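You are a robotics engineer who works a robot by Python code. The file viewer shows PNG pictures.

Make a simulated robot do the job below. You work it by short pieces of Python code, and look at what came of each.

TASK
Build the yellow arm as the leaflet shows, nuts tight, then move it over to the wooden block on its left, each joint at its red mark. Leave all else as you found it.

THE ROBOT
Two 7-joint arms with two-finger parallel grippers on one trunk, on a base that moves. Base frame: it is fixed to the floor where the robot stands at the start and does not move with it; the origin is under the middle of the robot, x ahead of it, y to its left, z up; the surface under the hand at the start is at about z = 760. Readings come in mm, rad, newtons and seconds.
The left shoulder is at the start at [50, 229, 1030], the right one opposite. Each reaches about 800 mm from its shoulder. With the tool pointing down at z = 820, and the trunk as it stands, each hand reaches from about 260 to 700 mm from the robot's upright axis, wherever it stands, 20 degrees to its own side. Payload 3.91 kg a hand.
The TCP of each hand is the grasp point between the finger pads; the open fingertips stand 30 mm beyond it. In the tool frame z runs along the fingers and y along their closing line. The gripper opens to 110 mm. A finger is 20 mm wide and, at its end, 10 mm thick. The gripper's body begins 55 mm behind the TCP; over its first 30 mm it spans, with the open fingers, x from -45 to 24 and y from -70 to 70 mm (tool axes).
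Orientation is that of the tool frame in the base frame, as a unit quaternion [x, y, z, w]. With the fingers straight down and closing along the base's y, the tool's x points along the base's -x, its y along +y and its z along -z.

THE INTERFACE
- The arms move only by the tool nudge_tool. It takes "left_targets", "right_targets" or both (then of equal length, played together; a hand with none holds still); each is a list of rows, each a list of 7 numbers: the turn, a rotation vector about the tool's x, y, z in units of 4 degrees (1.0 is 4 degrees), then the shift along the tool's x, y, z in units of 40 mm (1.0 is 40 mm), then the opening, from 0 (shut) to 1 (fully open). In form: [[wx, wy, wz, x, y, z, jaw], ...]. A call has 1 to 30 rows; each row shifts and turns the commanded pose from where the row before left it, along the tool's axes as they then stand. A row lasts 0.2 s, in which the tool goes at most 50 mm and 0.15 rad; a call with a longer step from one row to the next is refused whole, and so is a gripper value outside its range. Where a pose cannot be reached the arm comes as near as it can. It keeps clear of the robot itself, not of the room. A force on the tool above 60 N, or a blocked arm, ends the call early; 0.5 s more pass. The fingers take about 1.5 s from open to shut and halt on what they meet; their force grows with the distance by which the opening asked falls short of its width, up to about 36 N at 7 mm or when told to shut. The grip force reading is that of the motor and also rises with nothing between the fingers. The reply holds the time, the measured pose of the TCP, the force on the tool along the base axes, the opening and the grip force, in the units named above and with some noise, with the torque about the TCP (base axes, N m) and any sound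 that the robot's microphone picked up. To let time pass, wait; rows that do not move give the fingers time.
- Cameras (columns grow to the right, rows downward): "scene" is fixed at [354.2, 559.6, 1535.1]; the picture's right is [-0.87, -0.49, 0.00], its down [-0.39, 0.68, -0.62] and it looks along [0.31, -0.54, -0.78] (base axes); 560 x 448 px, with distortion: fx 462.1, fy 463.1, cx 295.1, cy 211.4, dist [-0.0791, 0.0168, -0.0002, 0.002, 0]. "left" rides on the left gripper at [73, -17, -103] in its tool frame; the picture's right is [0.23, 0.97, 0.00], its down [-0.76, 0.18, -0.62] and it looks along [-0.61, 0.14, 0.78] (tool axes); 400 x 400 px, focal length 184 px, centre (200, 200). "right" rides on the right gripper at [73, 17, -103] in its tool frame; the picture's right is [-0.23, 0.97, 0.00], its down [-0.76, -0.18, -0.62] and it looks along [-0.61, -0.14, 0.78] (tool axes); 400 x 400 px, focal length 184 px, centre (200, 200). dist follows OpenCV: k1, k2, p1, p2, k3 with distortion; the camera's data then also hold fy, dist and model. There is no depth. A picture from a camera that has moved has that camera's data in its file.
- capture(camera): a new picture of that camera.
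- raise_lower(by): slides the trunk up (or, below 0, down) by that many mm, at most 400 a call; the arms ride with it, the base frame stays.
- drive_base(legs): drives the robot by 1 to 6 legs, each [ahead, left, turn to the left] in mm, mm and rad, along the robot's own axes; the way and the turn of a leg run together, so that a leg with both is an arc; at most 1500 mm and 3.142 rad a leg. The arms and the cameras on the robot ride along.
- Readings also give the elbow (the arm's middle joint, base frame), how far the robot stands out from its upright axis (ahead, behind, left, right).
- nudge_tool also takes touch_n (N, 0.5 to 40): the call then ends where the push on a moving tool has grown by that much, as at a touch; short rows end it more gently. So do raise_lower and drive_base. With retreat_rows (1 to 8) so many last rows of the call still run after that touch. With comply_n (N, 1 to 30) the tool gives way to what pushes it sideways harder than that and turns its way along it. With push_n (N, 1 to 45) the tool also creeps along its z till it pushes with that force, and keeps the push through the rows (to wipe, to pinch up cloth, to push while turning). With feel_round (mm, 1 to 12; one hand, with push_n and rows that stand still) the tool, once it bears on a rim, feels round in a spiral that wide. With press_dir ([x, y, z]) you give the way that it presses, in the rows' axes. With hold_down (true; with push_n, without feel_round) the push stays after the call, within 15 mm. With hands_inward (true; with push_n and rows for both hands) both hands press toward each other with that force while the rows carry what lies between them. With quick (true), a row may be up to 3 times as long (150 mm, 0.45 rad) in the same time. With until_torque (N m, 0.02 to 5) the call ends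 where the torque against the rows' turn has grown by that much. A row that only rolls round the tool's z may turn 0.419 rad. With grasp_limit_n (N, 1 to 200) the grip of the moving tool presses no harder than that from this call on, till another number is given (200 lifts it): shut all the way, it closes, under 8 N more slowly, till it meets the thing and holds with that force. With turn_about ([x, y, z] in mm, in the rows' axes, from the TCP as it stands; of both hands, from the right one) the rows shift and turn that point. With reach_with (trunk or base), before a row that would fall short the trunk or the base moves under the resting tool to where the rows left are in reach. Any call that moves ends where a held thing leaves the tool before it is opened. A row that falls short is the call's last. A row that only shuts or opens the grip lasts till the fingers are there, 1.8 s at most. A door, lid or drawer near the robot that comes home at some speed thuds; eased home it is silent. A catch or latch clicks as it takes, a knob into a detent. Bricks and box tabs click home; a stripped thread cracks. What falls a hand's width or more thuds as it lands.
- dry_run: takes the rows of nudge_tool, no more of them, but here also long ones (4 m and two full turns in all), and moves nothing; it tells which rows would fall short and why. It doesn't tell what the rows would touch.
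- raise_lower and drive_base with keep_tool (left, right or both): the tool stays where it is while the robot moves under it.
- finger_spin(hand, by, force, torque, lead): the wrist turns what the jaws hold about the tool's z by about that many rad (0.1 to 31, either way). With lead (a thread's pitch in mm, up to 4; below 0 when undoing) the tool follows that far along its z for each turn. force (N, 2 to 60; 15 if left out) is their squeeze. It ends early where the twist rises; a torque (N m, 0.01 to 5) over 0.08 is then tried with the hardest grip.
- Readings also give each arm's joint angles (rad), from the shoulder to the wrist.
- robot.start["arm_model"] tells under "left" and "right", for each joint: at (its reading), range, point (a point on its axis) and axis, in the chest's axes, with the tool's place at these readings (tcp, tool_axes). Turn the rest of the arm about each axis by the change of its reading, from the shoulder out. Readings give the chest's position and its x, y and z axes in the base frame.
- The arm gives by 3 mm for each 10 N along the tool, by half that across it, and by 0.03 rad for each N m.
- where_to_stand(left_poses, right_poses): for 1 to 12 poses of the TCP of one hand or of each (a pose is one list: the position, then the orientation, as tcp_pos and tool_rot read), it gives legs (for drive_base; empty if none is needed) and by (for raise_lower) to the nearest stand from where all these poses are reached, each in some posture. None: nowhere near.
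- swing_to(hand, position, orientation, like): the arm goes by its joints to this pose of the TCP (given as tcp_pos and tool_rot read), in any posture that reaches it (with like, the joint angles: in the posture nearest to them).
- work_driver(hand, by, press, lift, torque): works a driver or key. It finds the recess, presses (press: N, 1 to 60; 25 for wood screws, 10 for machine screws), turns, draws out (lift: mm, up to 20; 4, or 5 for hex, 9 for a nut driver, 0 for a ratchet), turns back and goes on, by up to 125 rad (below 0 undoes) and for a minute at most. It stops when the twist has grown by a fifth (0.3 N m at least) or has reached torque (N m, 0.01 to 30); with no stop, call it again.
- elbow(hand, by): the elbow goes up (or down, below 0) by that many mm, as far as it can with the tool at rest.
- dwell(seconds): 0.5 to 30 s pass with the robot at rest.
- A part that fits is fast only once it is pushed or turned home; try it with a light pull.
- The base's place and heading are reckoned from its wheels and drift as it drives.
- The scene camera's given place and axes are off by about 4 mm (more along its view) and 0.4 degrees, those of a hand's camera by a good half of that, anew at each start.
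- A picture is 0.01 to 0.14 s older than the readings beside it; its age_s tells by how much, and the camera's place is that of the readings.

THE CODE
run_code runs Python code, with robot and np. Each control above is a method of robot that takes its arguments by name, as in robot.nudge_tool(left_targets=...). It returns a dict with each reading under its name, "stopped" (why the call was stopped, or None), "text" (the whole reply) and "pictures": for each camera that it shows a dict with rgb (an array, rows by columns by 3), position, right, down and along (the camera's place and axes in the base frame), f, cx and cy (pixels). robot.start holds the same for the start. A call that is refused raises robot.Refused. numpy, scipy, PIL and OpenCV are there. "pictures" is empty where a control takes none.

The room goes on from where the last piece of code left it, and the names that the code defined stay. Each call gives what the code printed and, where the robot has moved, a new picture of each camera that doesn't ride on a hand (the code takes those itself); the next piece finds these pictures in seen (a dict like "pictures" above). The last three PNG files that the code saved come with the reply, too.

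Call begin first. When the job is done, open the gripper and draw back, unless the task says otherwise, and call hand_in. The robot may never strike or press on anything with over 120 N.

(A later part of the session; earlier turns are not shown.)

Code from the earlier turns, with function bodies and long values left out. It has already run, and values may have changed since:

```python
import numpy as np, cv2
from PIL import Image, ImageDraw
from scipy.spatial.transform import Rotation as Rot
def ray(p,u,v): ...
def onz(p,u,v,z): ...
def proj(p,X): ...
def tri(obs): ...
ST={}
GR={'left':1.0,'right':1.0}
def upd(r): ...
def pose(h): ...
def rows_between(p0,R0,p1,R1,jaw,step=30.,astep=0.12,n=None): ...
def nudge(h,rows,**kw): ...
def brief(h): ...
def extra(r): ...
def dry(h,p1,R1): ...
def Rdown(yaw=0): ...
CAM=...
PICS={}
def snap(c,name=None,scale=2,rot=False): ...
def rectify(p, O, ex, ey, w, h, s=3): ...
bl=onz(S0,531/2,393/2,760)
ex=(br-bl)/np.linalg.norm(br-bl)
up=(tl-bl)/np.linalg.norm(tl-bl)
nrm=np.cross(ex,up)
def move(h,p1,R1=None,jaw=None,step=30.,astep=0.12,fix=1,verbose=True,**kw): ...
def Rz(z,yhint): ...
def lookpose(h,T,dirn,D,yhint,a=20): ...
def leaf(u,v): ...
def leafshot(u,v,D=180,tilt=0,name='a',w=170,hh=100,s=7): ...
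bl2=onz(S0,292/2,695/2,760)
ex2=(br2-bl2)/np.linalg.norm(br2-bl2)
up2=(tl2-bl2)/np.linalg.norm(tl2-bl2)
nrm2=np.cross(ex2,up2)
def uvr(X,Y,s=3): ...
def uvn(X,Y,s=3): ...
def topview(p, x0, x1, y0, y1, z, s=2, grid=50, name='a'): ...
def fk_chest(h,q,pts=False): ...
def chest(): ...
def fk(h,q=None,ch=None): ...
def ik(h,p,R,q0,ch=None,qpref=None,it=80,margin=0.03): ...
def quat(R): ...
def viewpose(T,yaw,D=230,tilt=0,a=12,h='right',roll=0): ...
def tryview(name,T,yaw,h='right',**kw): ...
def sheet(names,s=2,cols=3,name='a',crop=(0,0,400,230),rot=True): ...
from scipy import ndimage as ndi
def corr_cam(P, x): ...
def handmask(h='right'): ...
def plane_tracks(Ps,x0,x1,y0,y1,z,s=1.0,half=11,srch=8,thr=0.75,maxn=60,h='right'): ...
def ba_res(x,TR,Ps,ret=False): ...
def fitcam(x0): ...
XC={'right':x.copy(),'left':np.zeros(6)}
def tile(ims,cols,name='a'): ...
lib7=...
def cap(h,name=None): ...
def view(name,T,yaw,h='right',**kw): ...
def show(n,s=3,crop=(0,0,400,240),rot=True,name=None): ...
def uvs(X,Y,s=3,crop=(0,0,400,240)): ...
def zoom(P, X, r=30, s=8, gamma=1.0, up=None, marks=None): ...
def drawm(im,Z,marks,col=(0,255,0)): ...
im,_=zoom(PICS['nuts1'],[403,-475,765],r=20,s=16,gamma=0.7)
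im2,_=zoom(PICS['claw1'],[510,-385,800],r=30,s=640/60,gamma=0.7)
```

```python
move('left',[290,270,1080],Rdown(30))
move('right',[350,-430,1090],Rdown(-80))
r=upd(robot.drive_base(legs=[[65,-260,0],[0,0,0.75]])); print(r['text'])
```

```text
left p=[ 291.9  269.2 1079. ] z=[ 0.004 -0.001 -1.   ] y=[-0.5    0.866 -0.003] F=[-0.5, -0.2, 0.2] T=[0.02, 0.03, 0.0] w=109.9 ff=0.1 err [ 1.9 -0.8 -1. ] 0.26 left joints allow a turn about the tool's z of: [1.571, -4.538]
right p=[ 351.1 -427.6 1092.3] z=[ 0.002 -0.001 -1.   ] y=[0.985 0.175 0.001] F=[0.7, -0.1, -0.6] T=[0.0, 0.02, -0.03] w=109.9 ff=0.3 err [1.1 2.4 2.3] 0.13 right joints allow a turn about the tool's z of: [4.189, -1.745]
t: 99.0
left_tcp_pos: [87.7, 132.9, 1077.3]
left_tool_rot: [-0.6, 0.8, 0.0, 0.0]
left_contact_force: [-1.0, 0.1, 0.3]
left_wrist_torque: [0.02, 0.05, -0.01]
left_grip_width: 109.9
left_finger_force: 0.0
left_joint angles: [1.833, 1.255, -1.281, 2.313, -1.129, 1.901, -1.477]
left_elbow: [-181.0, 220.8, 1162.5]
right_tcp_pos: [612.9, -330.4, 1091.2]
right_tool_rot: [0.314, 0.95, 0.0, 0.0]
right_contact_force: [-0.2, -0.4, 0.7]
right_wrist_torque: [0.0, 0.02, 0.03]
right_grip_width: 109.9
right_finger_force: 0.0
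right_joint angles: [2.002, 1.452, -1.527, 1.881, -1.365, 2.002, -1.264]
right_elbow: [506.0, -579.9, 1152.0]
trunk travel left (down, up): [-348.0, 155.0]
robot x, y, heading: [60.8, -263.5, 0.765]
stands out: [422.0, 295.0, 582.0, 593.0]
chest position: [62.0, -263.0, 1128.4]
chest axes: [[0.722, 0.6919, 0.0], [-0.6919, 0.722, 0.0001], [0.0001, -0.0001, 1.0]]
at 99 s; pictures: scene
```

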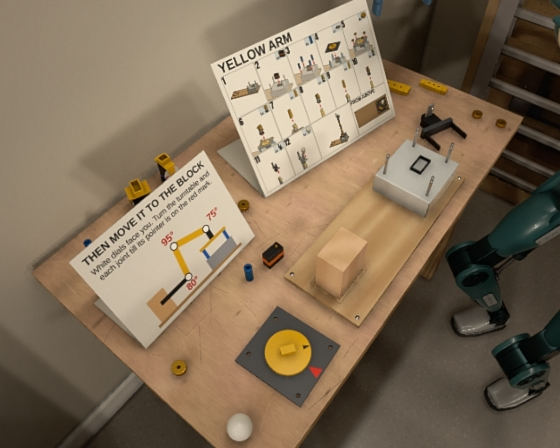

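```python
S1=seen['scene']
lib8=r'''
OBS={}
def boxd(X,c,R,hs):
    q=np.abs((X-c)@R)-hs
    return np.linalg.norm(np.maximum(q,0),axis=1)+np.minimum(q.max(1),0)
def addbox(n,c,R,hs): OBS[n]=(np.array(c,float),np.array(R,float),np.array(hs,float))
def RZ(deg): return Rot.from_euler('z',deg,degrees=True).as_matrix()
def handpts(h,w):
    pts=[]
    for sy in(-1,1):
        for z in(30,15,0,-20,-40,-55):
            th=10 if z>10 else 18
            for x in(-10,10):
                for y in(w/2,w/2+th): pts.append([x,sy*y,z,0,0])
    for x in(-45,-22,0,24):
        for y in np.linspace(-72,72,9):
            for z in(-55,-85,-110): pts.append([x,y,z,0,1])
    for z in(-120,-150,-190): pts.append([0,0,z,48,2])
    c=CAM[h][0]; pts.append([c[0]+8,c[1],c[2]-10,32,3]); pts.append([50,c[1],-125,25,3])
    return np.array(pts,float)
def clearance(h,p,R,w=None,q=None,skip=()):
    if w is None: w=GR[h]*110
    H=handpts(h,w); X=p+H[:,:3]@R.T; rad=H[:,3]; lab=[['finger','body','wrist','cam'][int(i)] for i in H[:,4]]
    if q is not None:
        _,_,P,_=fk(h,q)
        fa=np.linspace(P[3],P[5],8); ua=np.linspace(P[1],P[3],8)
        X=np.vstack([X,fa,ua]); rad=np.r_[rad,[45]*8,[55]*8]; lab+=['forearm']*8+['upper']*8
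    out={}
    for n,(c,Rb,hs) in OBS.items():
        if n in skip: continue
        d=boxd(X,c,Rb,hs)-rad; i=d.argmin(); out[n]=(round(float(d[i])),lab[i])
    return out
def pathcheck(h,p1,R1,w=None,skip=(),n=None,thr=40,start=None):
    p0,R0=pose(h); q=np.array(ST[h+'_joint angles']); p1=np.array(p1,float)
    if start is not None: p0,R0,q=start
    rv=Rot.from_matrix(R0.T@R1).as_rotvec(); n=n or max(2,int(np.linalg.norm(p1-p0)/20),int(np.linalg.norm(rv)/0.12))
    best={}
    for t in np.linspace(0,1,n+1)[1:]:
        p=p0+(p1-p0)*t; R=R0@Rot.from_rotvec(rv*t).as_matrix()
        q,e,ea=ik(h,p,R,q,it=15,margin=0.0)
        for k,v in clearance(h,p,R,w,q,skip).items():
            if k not in best or v[0]<best[k][0]: best[k]=v+(round(t,2),)
    return {k:v for k,v in best.items() if v[0]<thr},q
def go(h,p1,R1=None,minc=8,skip=(),w=None,**kw):
    if R1 is None: R1=pose(h)[1]
    c,q=pathcheck(h,p1,R1,w=w,skip=skip)
    if any(v[0]<minc for v in c.values()): raise RuntimeError(f'too close {c}')
    t=dry(h,p1,R1)
    if 'every row' not in t: raise RuntimeError(t)
    r=move(h,p1,R1,**kw)
    if c and kw.get('verbose',True): print('   near',c)
    if r['stopped']: raise RuntimeError('stopped')
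    return r
def view(name,T,yaw,h='right',minc=10,skip=(),**kw):
    p,R=viewpose(T,yaw,h=h,**kw)
    try: go(h,p,R,verbose=False,minc=minc,skip=skip)
    except RuntimeError as e:
        print(name,'NOT DONE',p,e)
        if str(e)=='stopped': raise
        return None
    upd(robot.dwell(seconds=0.5))
    P=cap(h,name); print(name,brief(h)); return P
'''
open('lib8.py','w').write(lib8); exec(lib8)
addbox('leaf1',bl+ex*210+up*150,np.stack([ex,up,nrm],1),[212,152,3])
addbox('leaf2',bl2+ex2*150+up2*103,np.stack([ex2,up2,nrm2],1),[152,105,3])
addbox('table',[668,-57,740],RZ(-7.4),[305,525,20])
addbox('wall',[1075,0,1000],RZ(-7.4),[30,2000,1000])
addbox('base',[465.2,-159.4,817],RZ(-7.4),[66,68,58])
addbox('block',[499,112,815],RZ(-7.4),[32,38,48])
addbox('green',[739,-528,798],RZ(0),[25,25,38])
go('right',[600,-480,1050],Rdown(-30))
view('g1',[745,-530,800],-20,D=260,tilt=10,a=15)
show('g1')
im,_=zoom(PICS['g1'],[745,-530,800],r=60,s=8,gamma=0.7); im.save('a.png')
```

```text
Traceback (most recent call last):
  File "code26", line 74, in <module>
    go('right',[600,-480,1050],Rdown(-30))
    ~~^^^^^^^^^^^^^^^^^^^^^^^^^^^^^^^^^^^^
RuntimeError: right hand would fall short: row 1, 2, 3, 4 (row 1: joint 6 at its end (1 is at the shoulder); short by 6.0 mm and 0.0 rad; another posture of the arm reaches the last pose; with reach_with the robot looks for a place from which the rows are in reach)
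at 99 s; pictures: scene
```

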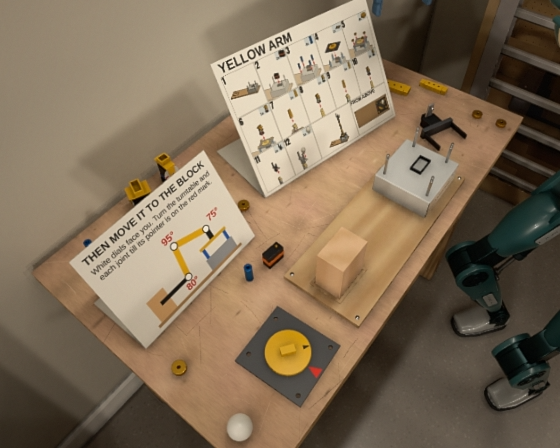

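```python
p,R=pose('right')
go('right',[600,-340,1030],R)
go('right',[620,-480,980],Rdown(-30))
print(ST['right_joint angles'],ST['right_elbow'])
view('g1',[745,-530,800],-20,D=260,tilt=10,a=15)
show('g1')
im,_=zoom(PICS['g1'],[745,-530,800],r=60,s=8,gamma=0.7); im.save('a.png')
```

```text
right p=[ 599.9 -340.  1030.4] z=[ 0.  0. -1.] y=[0.596 0.803 0.   ] F=[-0.1, 0.6, -0.6] T=[-0.01, -0.03, -0.01] w=109.9 ff=0.0 err [-0.1  0.   0.4] 0.0 right joints allow a turn about the tool's z of: [4.189, -1.745]
right p=[ 619.7 -476.4  978.7] z=[ 0.  0. -1.] y=[0.499 0.867 0.   ] F=[0.1, -0.4, 0.9] T=[-0.01, 0.01, -0.02] w=109.9 ff=0.0 err [-0.3  3.6 -1.3] 0.09 right joints allow a turn about the tool's z of: [4.712, -1.047]
   near {'leaf1': (30, 'finger', np.float64(0.86))}
[1.826, 1.937, -1.599, 1.957, -1.576, 1.796, -1.834] [400.0, -671.4, 1103.7]
g1 right p=[ 721.6 -541.6  948.8] z=[ 0.163 -0.063 -0.985] y=[ 0.341  0.94  -0.004] F=[-0.7, -0.4, -0.6] T=[0.0, -0.03, 0.02] w=109.9 ff=0.0
at 104 s; pictures: scene, g1.png, a.png
```

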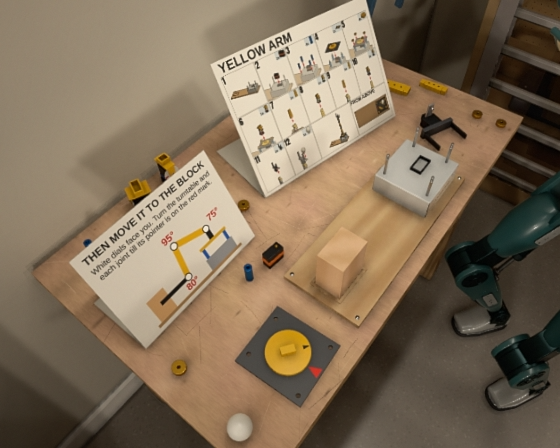

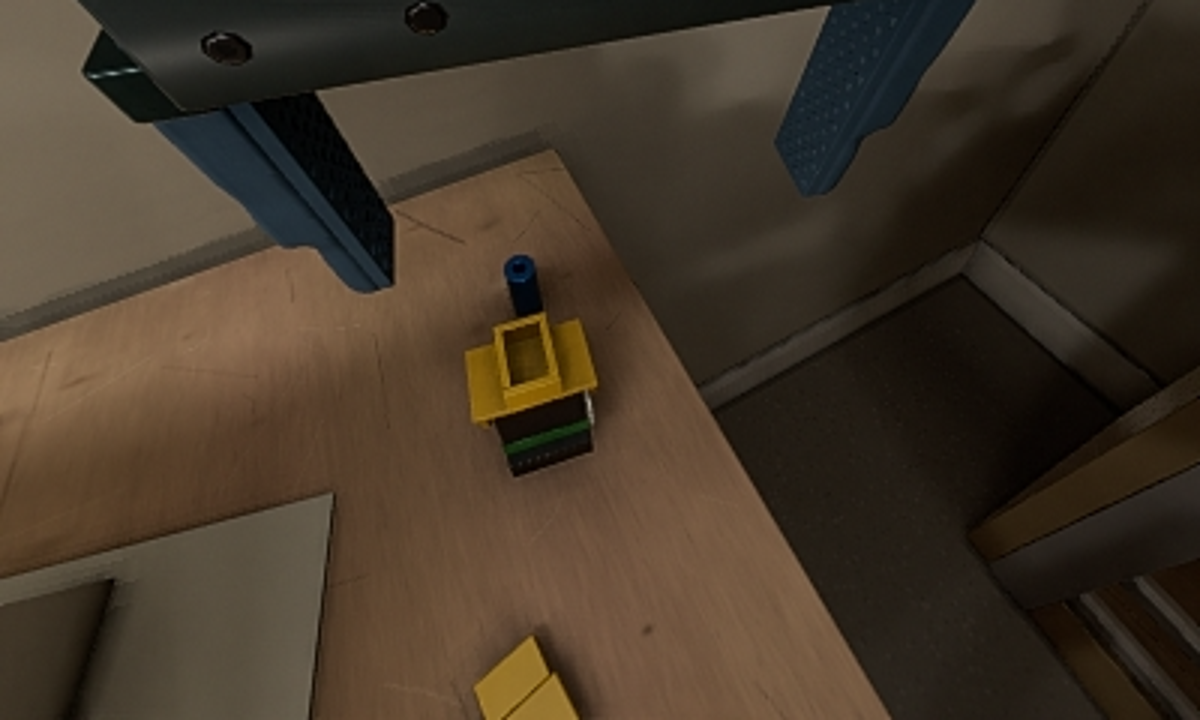

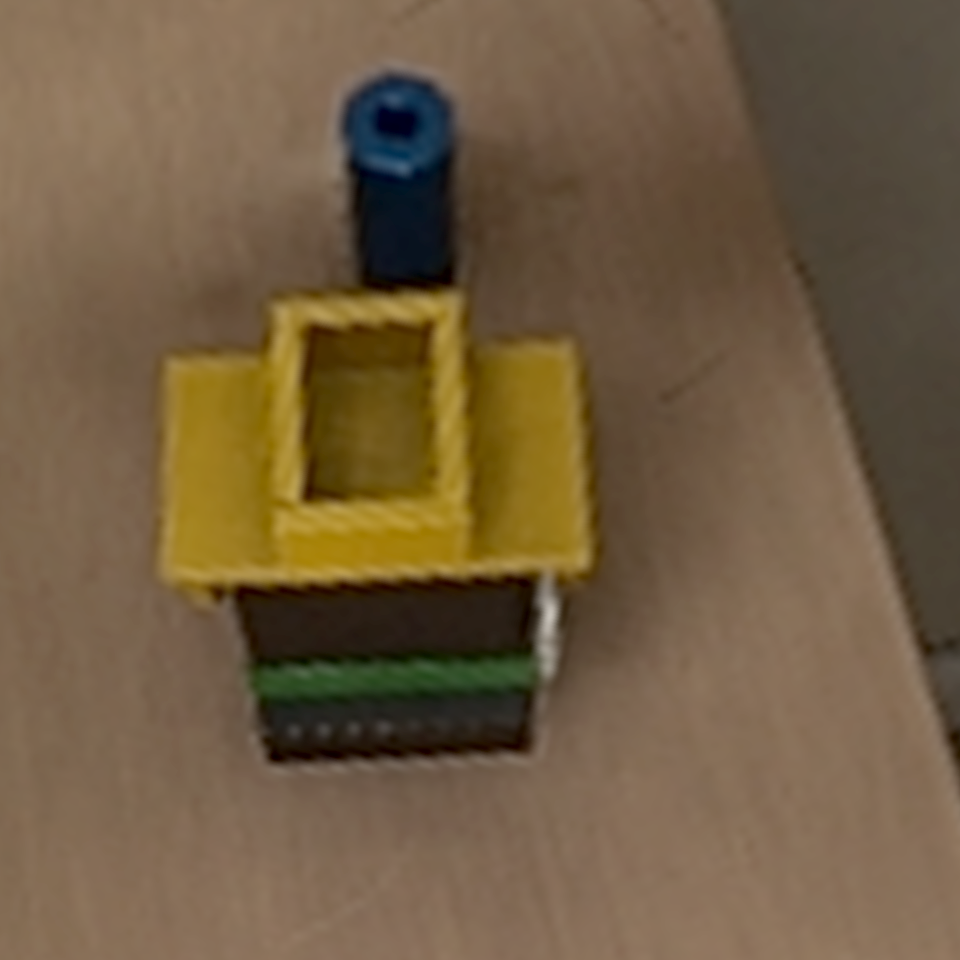

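```python
go('right',[680,-620,950],Rdown(-60))
go('right',[680,-620,950],Rdown(-170),verbose=False)
go('right',[680,-620,950],Rdown(-275))
view('g2',[742,-528,795],-275,D=210,tilt=40,a=15)
show('g2')
im,_=zoom(PICS['g2'],[742,-528,795],r=50,s=10,gamma=0.7); im.save('a.png')
print(ST['right_joint angles'],ST['right_elbow'])
```

```text
right p=[ 681.3 -619.2  948.6] z=[-0.006  0.006 -1.   ] y=[ 0.87   0.494 -0.002] F=[0.4, 0.2, 0.5] T=[-0.04, 0.02, -0.02] w=109.9 ff=0.0 err [ 1.3  0.8 -1.4] 0.63 right joints allow a turn about the tool's z of: [4.887, -1.047]
right p=[ 680.4 -621.1  948.4] z=[ 0.001 -0.004 -1.   ] y=[-0.996  0.086 -0.002] F=[-0.2, -0.4, 0.3] T=[-0.02, -0.05, 0.0] w=109.9 ff=0.0 err [ 0.4 -1.1 -1.6] 0.26 right joints allow a turn about the tool's z of: [1.047, -4.887]
g2 right p=[ 752.8 -577.4  885.3] z=[ 0.056  0.644 -0.763] y=[-0.996  0.085 -0.002] F=[0.1, 0.9, -0.2] T=[0.01, 0.03, 0.0] w=109.9 ff=0.1
[2.269, 1.731, -2.47, 0.75, -0.789, 1.464, 1.358] [456.6, -629.0, 1094.0]
at 115 s; pictures: scene, g2.png, a.png
```

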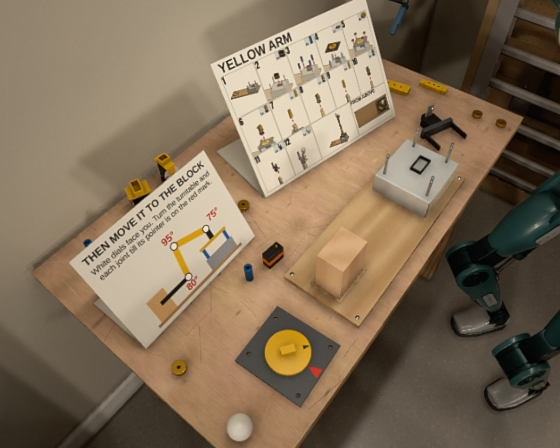

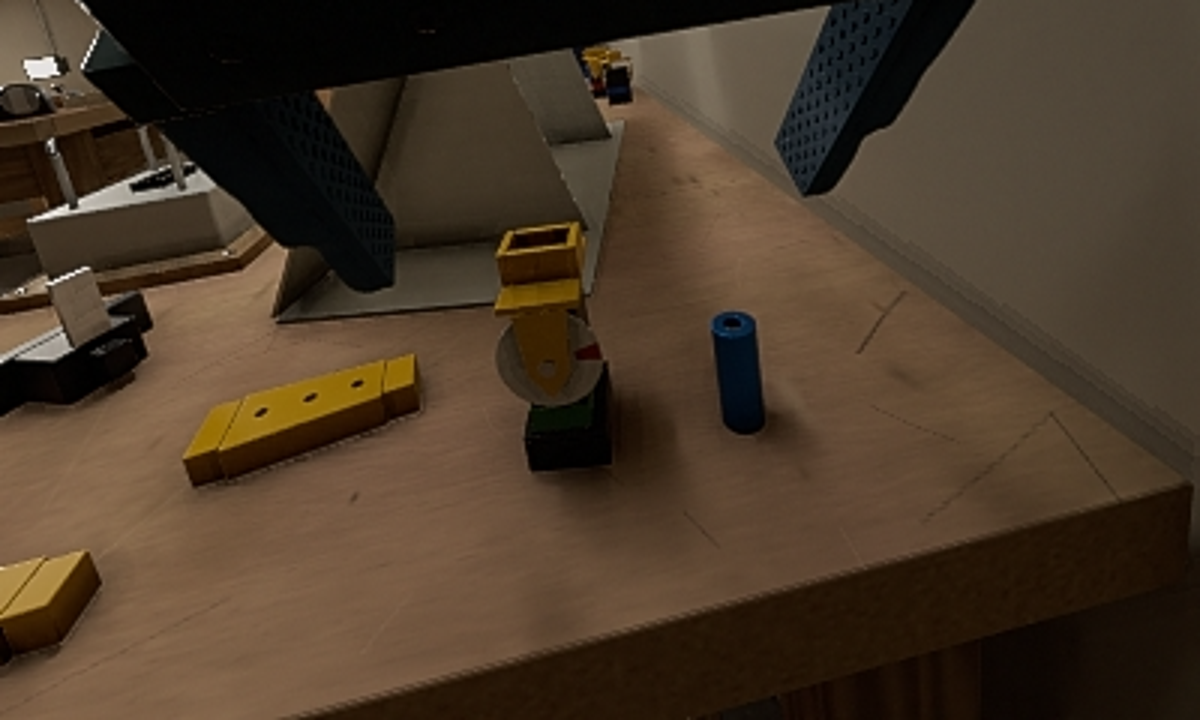

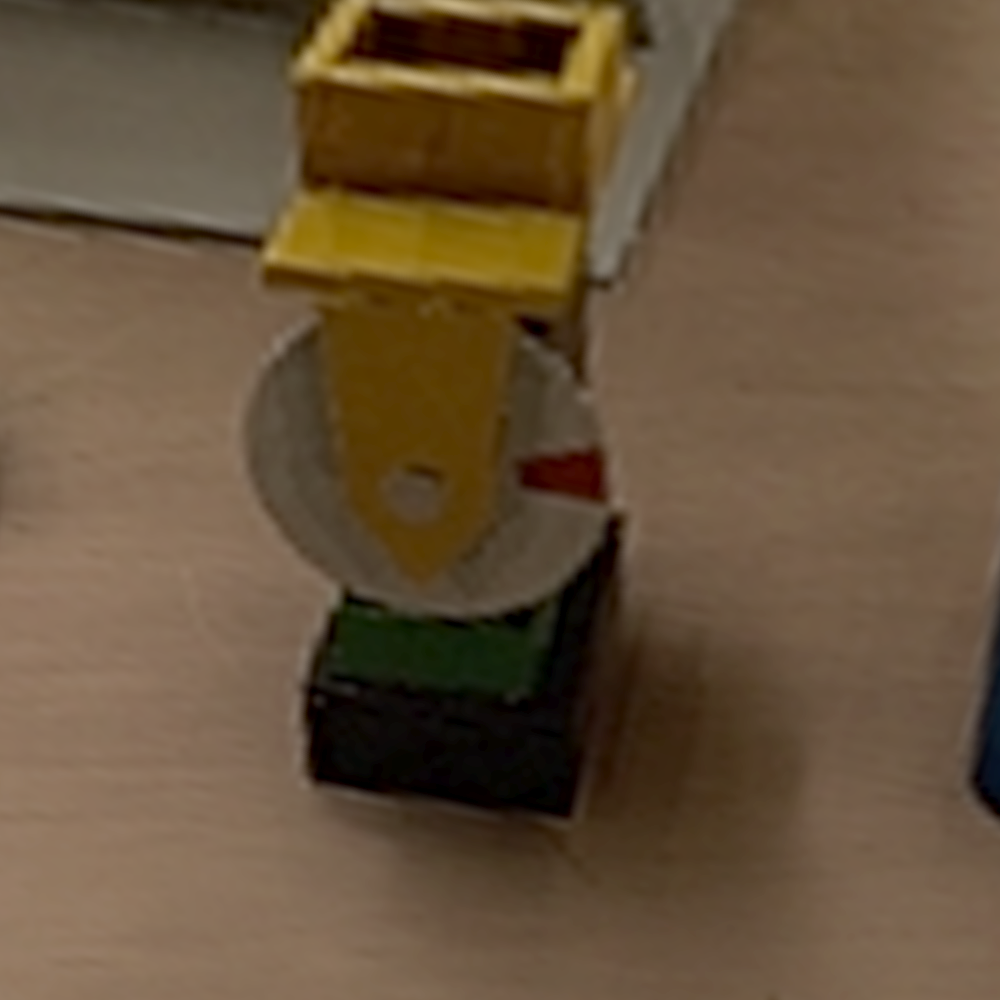

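```python
_,Z1=zoom(PICS['g1'],[745,-530,800],r=60,s=8); _,Z2=zoom(PICS['g2'],[742,-528,795],r=50,s=10)
for k,(a,b) in {'top x-y-':((468,508),(295,72)),'top x+y-':((462,292),(590,88)),'top x+y+':((273,300),(620,2)),'fl x-y-':((595,565),(262,262)),'fl x+y-':((578,342),(568,288)),'bot x-y-':((535,748),(312,782))}.items():
    print(k,*tri([(Z1,*a),(Z2,*b)]))
print('spacer',*tri([(Z1,398,122),(PICS['g2'],*uvs(733,322))]))
im=topview(PICS['g1'],700,840,-580,-480,834,s=7,grid=10)
```

```text
top x-y- [ 724.69  -522.01   839.236] [0.64, 0.64]
top x+y- [ 749.721 -529.538  839.695] [0.05, 0.05]
top x+y+ [ 755.3   -509.856  839.559] [0.15, 0.15]
fl x-y- [ 720.071 -534.535  826.578] [0.3, 0.3]
fl x+y- [ 746.343 -542.215  826.93 ] [0.23, 0.23]
bot x-y- [ 721.381 -529.863  760.315] [0.05, 0.05]
spacer [ 799.678 -536.951  799.541] [0.2, 0.2]
at 115 s; pictures: a.png
```

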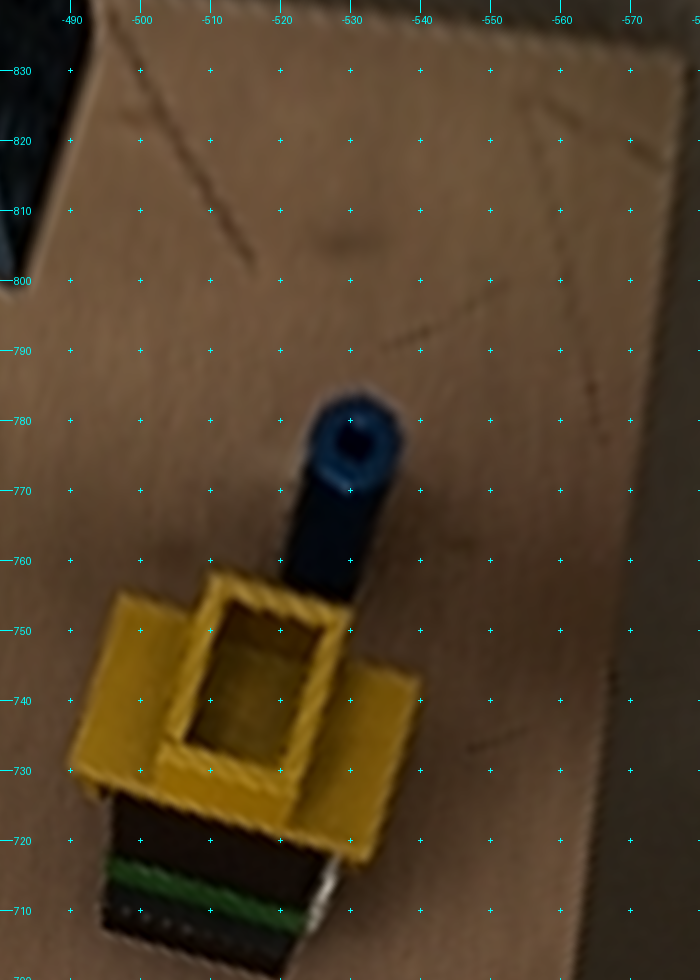

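```python
lib9=r'''
def setjaw(h,w,n=1,**kw):
    GR[h]=float(np.clip(w/110,0,1))
    r=nudge(h,[[0,0,0,0,0,0,GR[h]]]*n,**kw); print('jaw',brief(h),extra(r)); return r
def fine(h,p1,R1,tol=0.45,atol=0.25,n=4,verbose=True):
    p1=np.array(p1,float)
    for i in range(n):
        p,R=pose(h); e=np.linalg.norm(p-p1); a=np.degrees(Rot.from_matrix(R.T@R1).magnitude())
        if e<tol and a<atol: break
        k=1.0 if i==0 else 0.7
        Rm=R@Rot.from_rotvec(k*Rot.from_matrix(R.T@R1).as_rotvec()).as_matrix()
        r=nudge(h,rows_between(p,R,p+k*(p1-p),Rm,GR[h])+[[0,0,0,0,0,0,GR[h]]])
        if r['stopped']: print('STOP',r['stopped']); break
    p,R=pose(h)
    if verbose: print('fine',brief(h),'err',np.round(p-p1,1),round(np.degrees(Rot.from_matrix(R.T@R1).magnitude()),2))
def touch(h,d,n=4,step=5.,**kw):
    p,R=pose(h); d=np.array(d,float)
    rows=rows_between(p,R,p+d,R,GR[h],step=max(step,np.linalg.norm(d)/30+1e-6))
    r=nudge(h,rows,touch_n=n,**kw); print('touch',r['stopped'],'moved',np.round(pose(h)[0]-p,1),brief(h),extra(r)); return r
def rel(h,d,**kw):
    p,R=pose(h); return go(h,p+np.array(d,float),R,**kw)
def force(h,s=0.6):
    upd(robot.dwell(seconds=s)); return np.array(ST[h+'_contact_force']),np.array(ST[h+'_wrist_torque'])
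'''
open('lib9.py','w').write(lib9); exec(lib9)
addbox('green',[740,-516,800],RZ(-16.5),[14,24,40])
addbox('spR',[799.7,-537,780],RZ(0),[8,8,20])
Rg=Rdown(-286.5)
go('right',[745,-560,915],Rdown(-280),jaw=55/110)
go('right',[740,-515.8,885],Rg)
fine('right',[740,-515.8,885],Rg)
P=cap('right','g3'); show('g3')
topview(P,700,780,-555,-475,839.5,s=9,grid=10)
```

```text
right p=[ 746.5 -561.   914.3] z=[-0.    -0.003 -1.   ] y=[-0.985  0.173 -0.   ] F=[-0.3, 0.1, -0.7] T=[0.03, 0.01, 0.0] w=55.2 ff=0.0 err [ 1.5 -1.  -0.7] 0.16 right joints allow a turn about the tool's z of: [0.873, -5.061]
   near {'green': (39, 'finger', np.float64(0.2))}
right p=[ 737.8 -516.   883.6] z=[-0.003  0.    -1.   ] y=[-0.961  0.277  0.003] F=[0.6, -0.2, -0.1] T=[-0.01, -0.01, -0.01] w=55.2 ff=0.1 err [-2.2 -0.2 -1.4] 0.43 right joints allow a turn about the tool's z of: [0.698, -5.236]
   near {'leaf1': (39, 'body', np.float64(1.0)), 'green': (20, 'finger', np.float64(1.0))}
fine right p=[ 739.4 -516.1  885.2] z=[-0.    -0.003 -1.   ] y=[-0.958  0.285 -0.   ] F=[0.5, -0.1, 0.3] T=[-0.02, -0.01, -0.02] w=55.2 ff=0.0 err [-0.6 -0.3  0.2] 0.18
at 119 s; pictures: scene, g3.png, a.png
```

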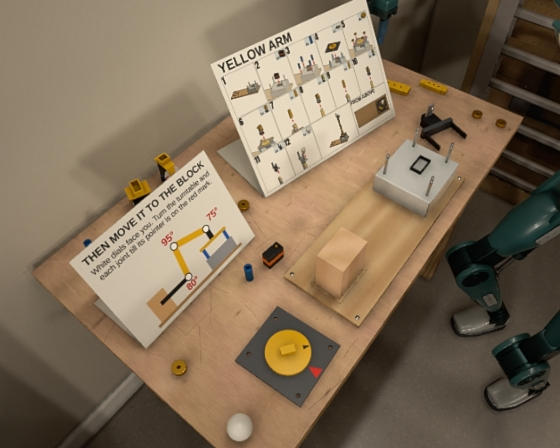

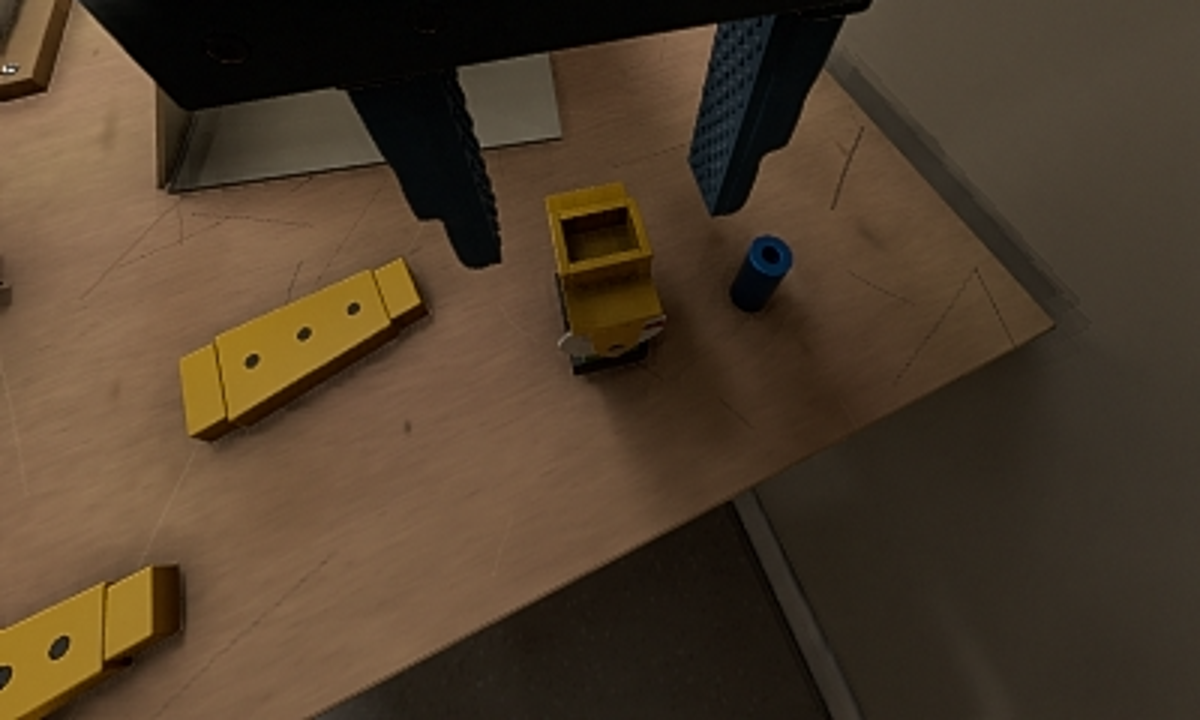

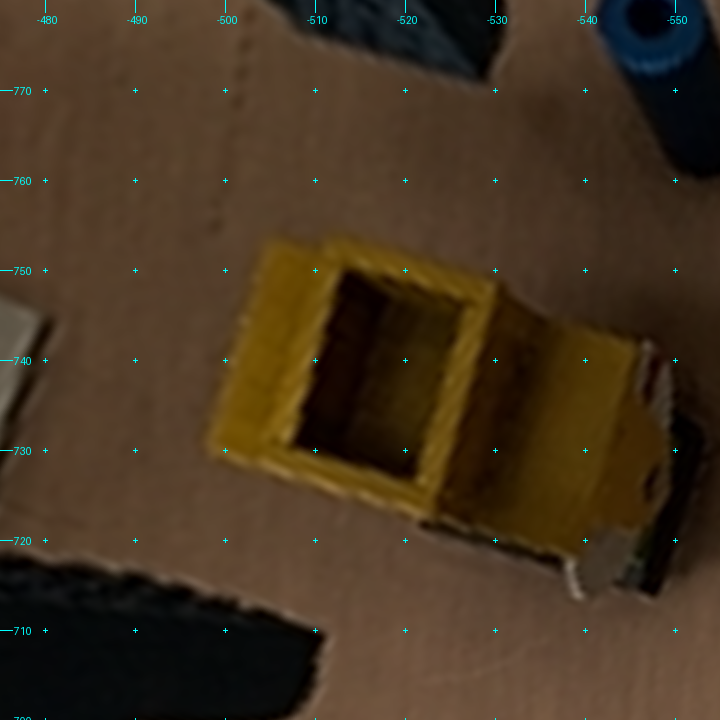

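```python
p,R=pose('right')
touch('right',np.array([738.8,-516.8,835])-p,n=4,step=8)
fine('right',[738.8,-516.8,835],Rg)
setjaw('right',0,grasp_limit_n=20)
print(force('right'))
move('right',pose('right')[0]+[0,0,60],step=15)
print(force('right'))
P=cap('right','g4'); show('g4')
```

```text
touch None moved [ -0.1   0.1 -49.6] right p=[ 739.3 -516.   835.6] z=[-0.    -0.003 -1.   ] y=[-0.958  0.285 -0.   ] F=[-0.3, -0.1, 0.2] T=[-0.01, 0.0, -0.01] w=55.2 ff=0.1 right joints allow a turn about the tool's z of: [0.698, -5.236]
fine right p=[ 737.7 -517.2  833.6] z=[ 0.001 -0.002 -1.   ] y=[-0.958  0.285 -0.002] F=[0.5, -0.2, 1.1] T=[-0.01, 0.01, 0.03] w=55.2 ff=0.1 err [-1.1 -0.4 -1.4] 0.14
jaw right p=[ 737.7 -517.2  833.7] z=[ 0.005 -0.004 -1.   ] y=[-0.961  0.277 -0.006] F=[-0.1, -0.7, 0.0] T=[-0.02, 0.03, 0.01] w=27.1 ff=17.5 right joints allow a turn about the tool's z of: [0.698, -5.236]
(array([-0.5, -0.1, -0.8]), array([0.01, 0.  , 0.  ]))
right p=[ 737.1 -516.1  892.1] z=[ 0.002 -0.003 -1.   ] y=[-0.961  0.277 -0.003] F=[0.0, -0.7, -1.2] T=[-0.01, -0.01, -0.02] w=26.6 ff=21.3 err [-0.6  1.1 -1.5] 0.0 right joints allow a turn about the tool's z of: [0.698, -5.236]
(array([-0.8,  0.5, -0.5]), array([-0.01,  0.05,  0.01]))
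at 128 s; pictures: scene, g4.png
```

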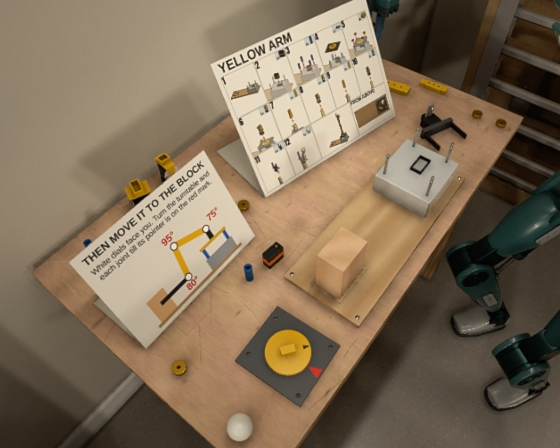

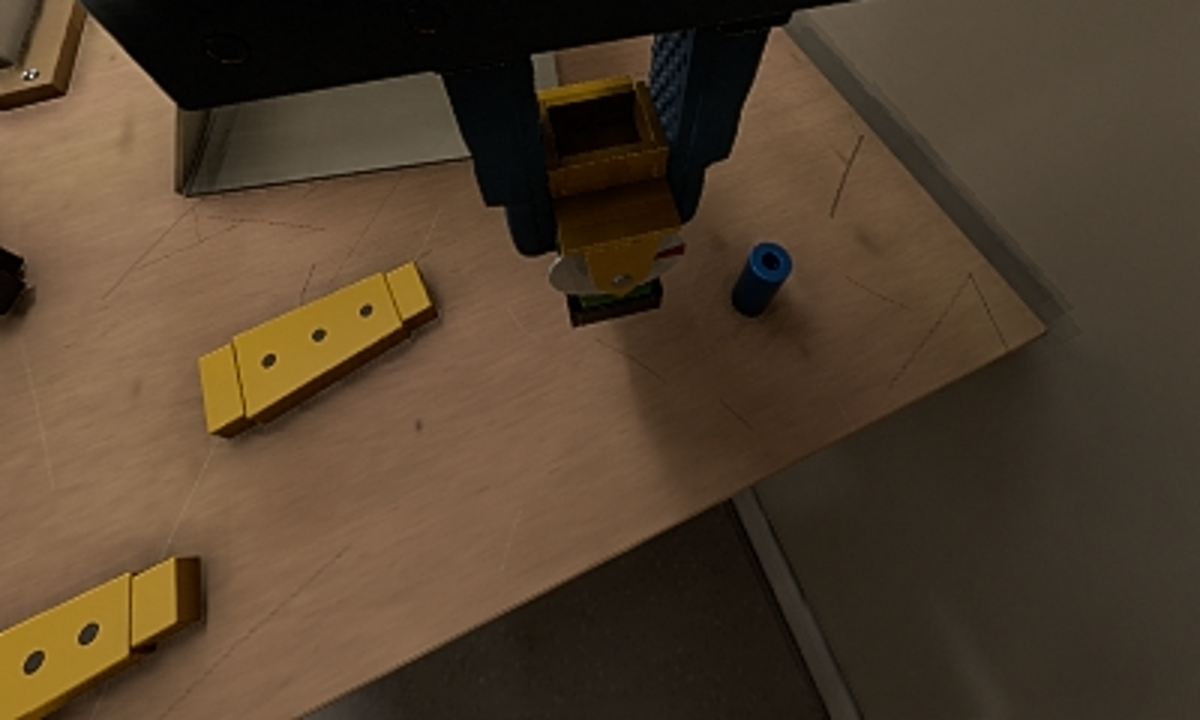

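```python
del OBS['green']
go('right',[700,-540,990],Rdown(-270))
go('right',[560,-500,1000],Rdown(-187.4))
go('right',[520,-280,1000],Rdown(-187.4))
go('right',[528,-25,960],Rdown(-187.4))
print(ST['right_joint angles'],ST['right_elbow'])
P=cap('right','g5'); show('g5')
```

```text
right p=[ 700.1 -541.   990.4] z=[ 0.001  0.007 -1.   ] y=[-1.     0.003 -0.001] F=[-0.6, 0.1, -0.2] T=[0.03, 0.0, -0.01] w=26.6 ff=21.4 err [ 0.1 -1.   0.4] 0.44 right joints allow a turn about the tool's z of: [0.873, -4.887]
right p=[ 560.3 -499.3  999.8] z=[-0.004 -0.006 -1.   ] y=[-0.132 -0.991  0.006] F=[0.5, -0.5, -0.9] T=[-0.02, 0.0, 0.0] w=26.6 ff=21.2 err [ 0.3  0.7 -0.2] 0.45 right joints allow a turn about the tool's z of: [2.094, -3.84]
right p=[ 520.4 -281.1 1000.2] z=[ 0.004 -0.    -1.   ] y=[-0.134 -0.991 -0.   ] F=[0.8, 0.6, -1.3] T=[0.01, 0.01, -0.02] w=26.6 ff=20.9 err [ 0.4 -1.1  0.2] 0.36 right joints allow a turn about the tool's z of: [1.222, -4.712]
right p=[525.2 -22.3 960.6] z=[ 0.002 -0.002 -1.   ] y=[-0.122 -0.993  0.002] F=[-0.6, 0.3, -0.7] T=[-0.01, -0.01, -0.02] w=26.6 ff=20.9 err [-2.8  2.7  0.6] 0.44 right joints allow a turn about the tool's z of: [1.047, -4.887]
[1.482, 0.578, -1.37, 1.581, -1.648, 1.726, 1.878] [562.6, -316.8, 1107.2]
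at 136 s; pictures: scene, g5.png
```

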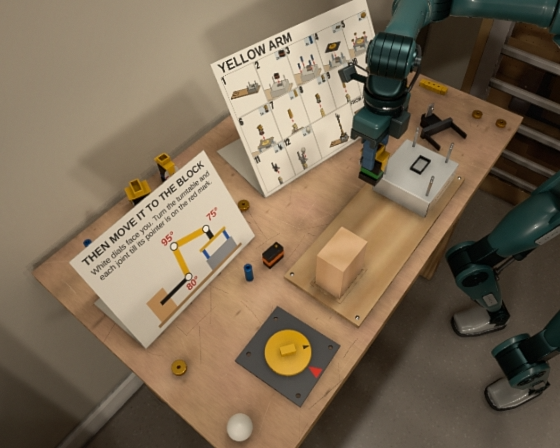

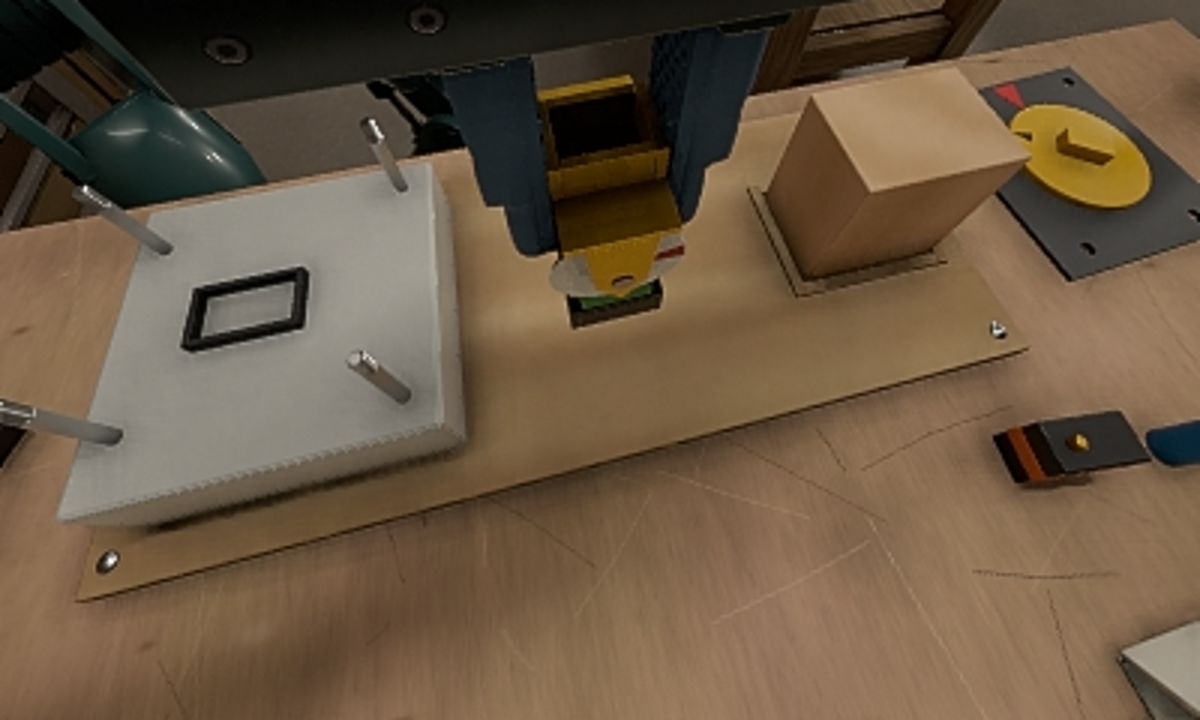

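```python
def setdown(h,zc,openw,lift=70,pre=12,n=3):
    p,R=pose(h)
    if p[2]>zc+pre: go(h,[p[0],p[1],zc+pre],R,step=20,verbose=False)
    r=touch(h,[0,0,-(pre+8)],n=n,step=1.5)
    if not r['stopped']: raise RuntimeError('no touch')
    F,T=force(h); print('F',F,T)
    if F[2]>4: move(h,pose(h)[0]+[0,0,min(1.5,(F[2]-1.5)*0.3)]); 
    setjaw(h,openw)
    move(h,pose(h)[0]+[0,0,lift],step=15)
setdown('right',842,55,lift=90)
addbox('green',[525,-22,808],RZ(-7.4),[24,14,40])
P=cap('right','g6'); show('g6')
```

```text
touch stopped in row 7 (right hand): the force on the tool changed by as much as was asked; the commanded pose now lies on the row's line, as far along as the tool got moved [-0.8  0.9 -7.1] right p=[524.5 -23.4 845.3] z=[ 0.002 -0.002 -1.   ] y=[-0.122 -0.993  0.002] F=[0.2, 0.7, 1.2] T=[0.01, 0.01, 0.01] w=26.6 ff=21.1 right joints allow a turn about the tool's z of: [1.222, -4.887] | stopped in row 7 (right hand): the force on the tool changed by as much as was asked; the commanded pose now lies on the row's line, as far along as the tool got
F [-0.1  0.6  0.4] [-0.01 -0.01 -0.01]
jaw right p=[524.5 -23.4 845.3] z=[ 0.002 -0.002 -1.   ] y=[-0.122 -0.993  0.002] F=[-0.1, -0.7, 0.5] T=[0.0, 0.01, 0.0] w=54.8 ff=0.0 right joints allow a turn about the tool's z of: [1.222, -4.887]
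right p=[524.9 -23.9 933.7] z=[ 0.002 -0.002 -1.   ] y=[-0.122 -0.993  0.002] F=[0.5, 0.2, 0.7] T=[0.03, 0.0, -0.02] w=54.8 ff=0.1 err [ 0.4 -0.5 -1.6] 0.0 right joints allow a turn about the tool's z of: [1.047, -4.887]
at 143 s; pictures: scene, g6.png
```

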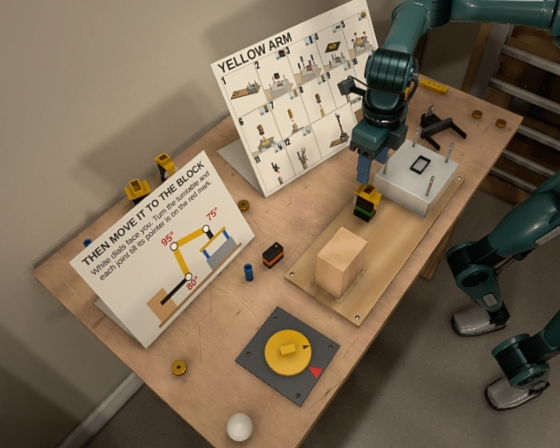

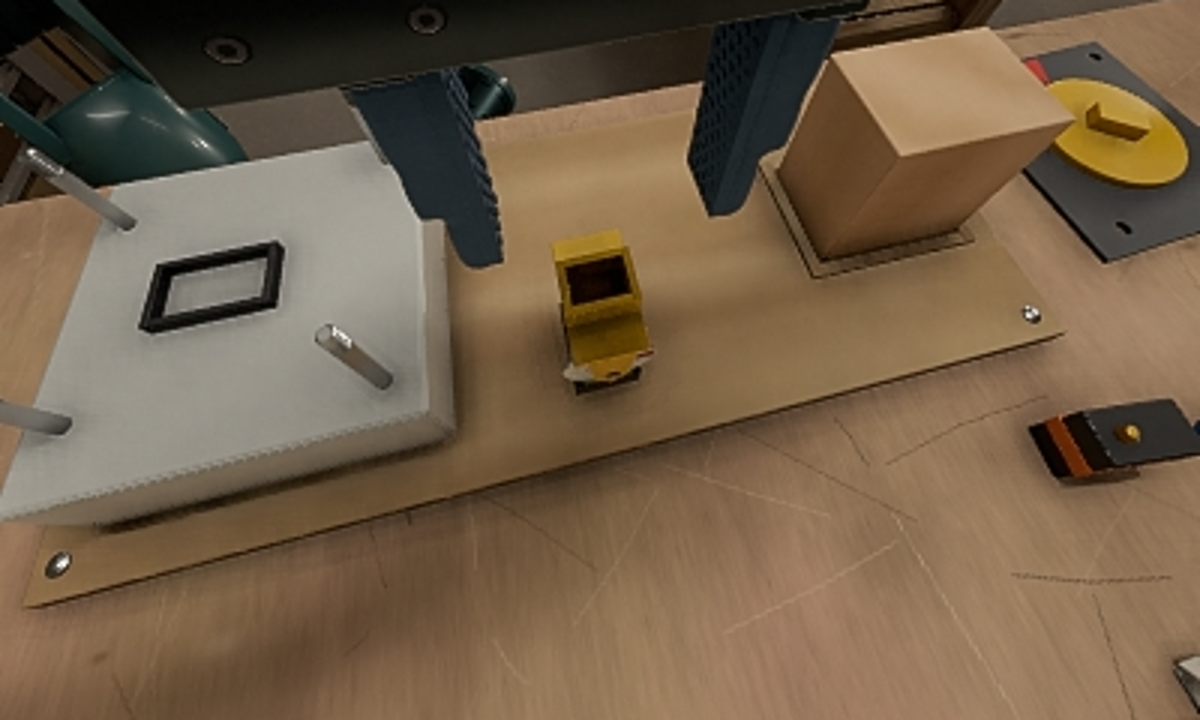

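```python
lib10=r'''
def ringfit(P,X,rads,srch=5,s=8,show_=None,signs=None):
    # finds the centre of concentric circular edges lying in the plane z=X[2]
    X=np.array(X,float); Rm=max(rads)+srch+4
    a=rectify(P,[X[0]+Rm,X[1]+Rm,X[2]],[0,-1,0],[-1,0,0],2*Rm,2*Rm,s)
    g=cv2.GaussianBlur(np.log(a.astype(np.float32)+25),(0,0),s*0.3)
    gx=cv2.Sobel(g,cv2.CV_32F,1,0); gy=cv2.Sobel(g,cv2.CV_32F,0,1)
    th=np.linspace(0,2*np.pi,48,endpoint=False); c,sn=np.cos(th),np.sin(th)
    def score(dx,dy):
        t=0
        for r in rads:
            u=(Rm+dx[...,None]+r*c)*s; v=(Rm+dy[...,None]+r*sn)*s
            m=0
            for ch in range(3):
                m=m+(ndi.map_coordinates(gx[...,ch],[v,u],order=1)*c+ndi.map_coordinates(gy[...,ch],[v,u],order=1)*sn)**2
            t=t+(m**0.25).mean(-1)
        return t
    d=np.arange(-srch,srch+.01,0.4); DX,DY=np.meshgrid(d,d); S=score(DX,DY); i=S.argmax(); dx,dy=DX.flat[i],DY.flat[i]
    d=np.arange(-.4,.41,0.1); DX,DY=np.meshgrid(dx+d,dy+d); S=score(DX,DY); i=S.argmax(); dx,dy=DX.flat[i],DY.flat[i]
    C=X+[-dy,-dx,0]
    im=Image.fromarray((255*(a/255.)**0.7).astype(np.uint8)); D=ImageDraw.Draw(im)
    for r in rads: D.line([((Rm+dx+r*np.cos(t))*s,(Rm+dy+r*np.sin(t))*s) for t in np.linspace(0,6.2832,40)],fill=(0,255,0))
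    if show_: im.save(show_+'.png')
    return C,im
'''
open('lib10.py','w').write(lib10); exec(lib10)
go('right',[525,-60,1000],Rdown(-187.4),verbose=False)
go('right',[520,-280,1000],Rdown(-187.4),verbose=False)
go('right',[600,-530,970],Rdown(-160),verbose=False)
go('right',[780,-545,880],Rdown(-150),jaw=45/110)
P=cap('right','s1'); show('s1')
C,im=ringfit(P,[799.7,-537,800],[3,7.3],s=16,show_='a'); print(C)
```

```text
right p=[ 778.2 -544.2  879.3] z=[-0.003  0.003 -1.   ] y=[ 0.502 -0.865 -0.004] F=[-0.6, 0.0, -0.4] T=[0.01, -0.01, -0.01] w=44.7 ff=0.1 err [-1.8  0.8 -0.7] 0.29 right joints allow a turn about the tool's z of: [3.142, -2.618]
[ 801.5 -537.8  800. ]
at 150 s; pictures: scene, s1.png, a.png
```

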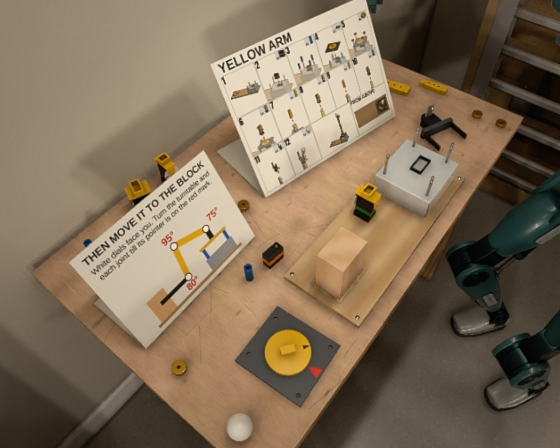

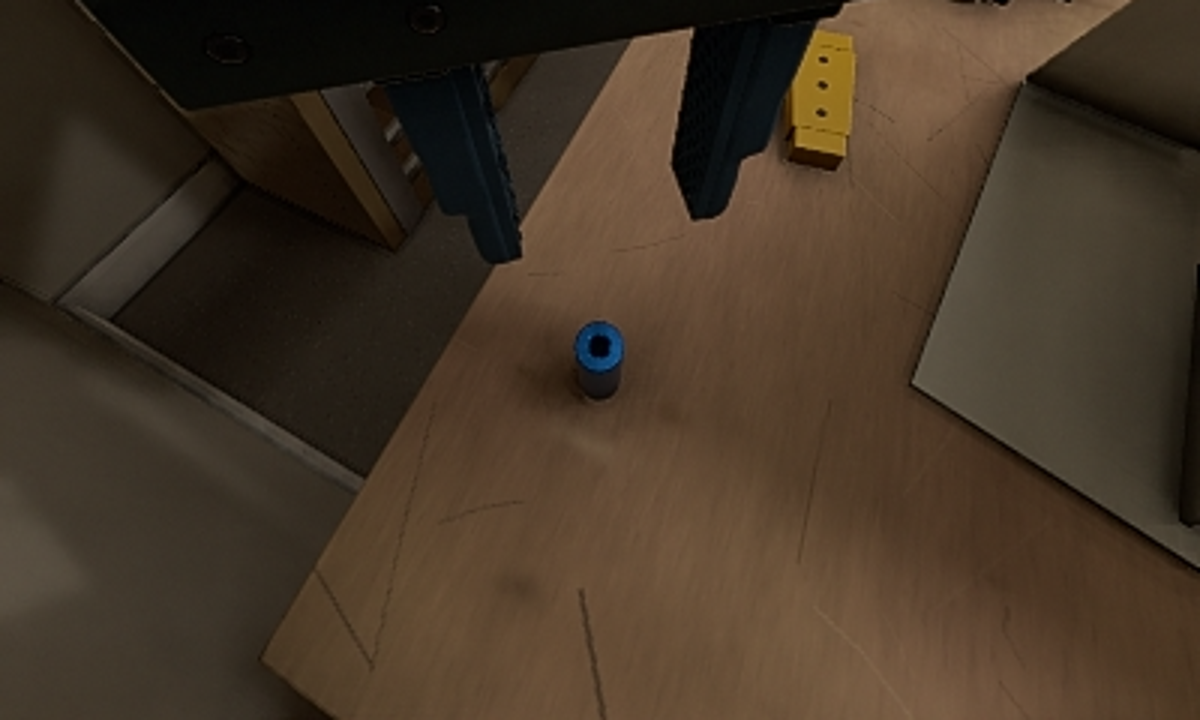

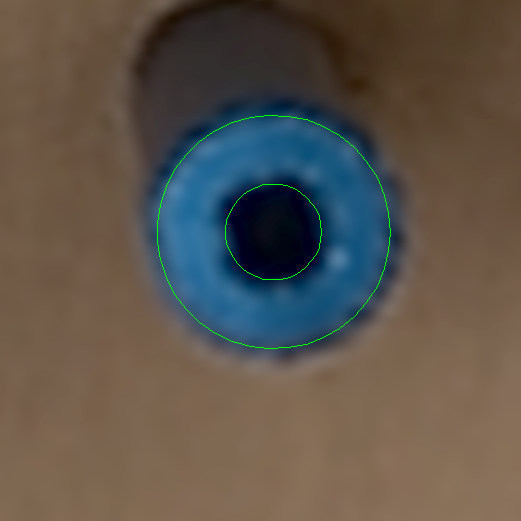

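```python
def pick(h,X,R,ztcp,openw,lim=20,lift=60,above=50,skip=()):
    X=np.array(X,float); g=np.array([X[0],X[1],ztcp]); a=g-R[:,2]*above
    go(h,a,R,jaw=openw/110,verbose=False,skip=skip,w=openw); fine(h,a,R,n=2,verbose=False)
    r=touch(h,g-pose(h)[0],n=4,step=8)
    if r['stopped']: raise RuntimeError('touched on the way down')
    fine(h,g,R,n=2)
    setjaw(h,0,grasp_limit_n=lim)
    upd(robot.dwell(seconds=0.5))
    out=pose(h)
    if lift: move(h,pose(h)[0]+[0,0,lift],step=15)
    return out
del OBS['spR']
gp=pick('right',[801.2,-537.7],Rdown(-150),807,40)
P=cap('right','s2'); show('s2')
```

```text
touch None moved [ -4.    0.1 -50.1] right p=[ 798.4 -537.3  807. ] z=[ 0.002  0.007 -1.   ] y=[ 0.5   -0.866 -0.005] F=[-1.2, -0.3, -0.1] T=[0.02, -0.02, 0.02] w=39.7 ff=0.0 right joints allow a turn about the tool's z of: [3.316, -2.618]
fine right p=[ 803.8 -537.1  807.5] z=[ 0.002 -0.001 -1.   ] y=[ 0.502 -0.865  0.002] F=[0.5, -0.6, 0.1] T=[0.0, 0.0, 0.0] w=39.7 ff=0.0 err [2.6 0.6 0.5] 0.21
jaw right p=[ 803.8 -537.1  807.6] z=[ 0.002 -0.001 -1.   ] y=[ 0.502 -0.865  0.002] F=[-0.5, -0.1, 0.4] T=[0.02, 0.04, -0.02] w=14.3 ff=18.7 right joints allow a turn about the tool's z of: [3.316, -2.618]
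right p=[ 802.6 -537.3  867.8] z=[ 0.002 -0.001 -1.   ] y=[ 0.502 -0.865  0.002] F=[0.2, 0.8, -0.1] T=[0.0, 0.0, 0.0] w=14.3 ff=18.3 err [-1.2 -0.2  0.1] 0.0 right joints allow a turn about the tool's z of: [3.316, -2.618]
at 159 s; pictures: scene, s2.png
```

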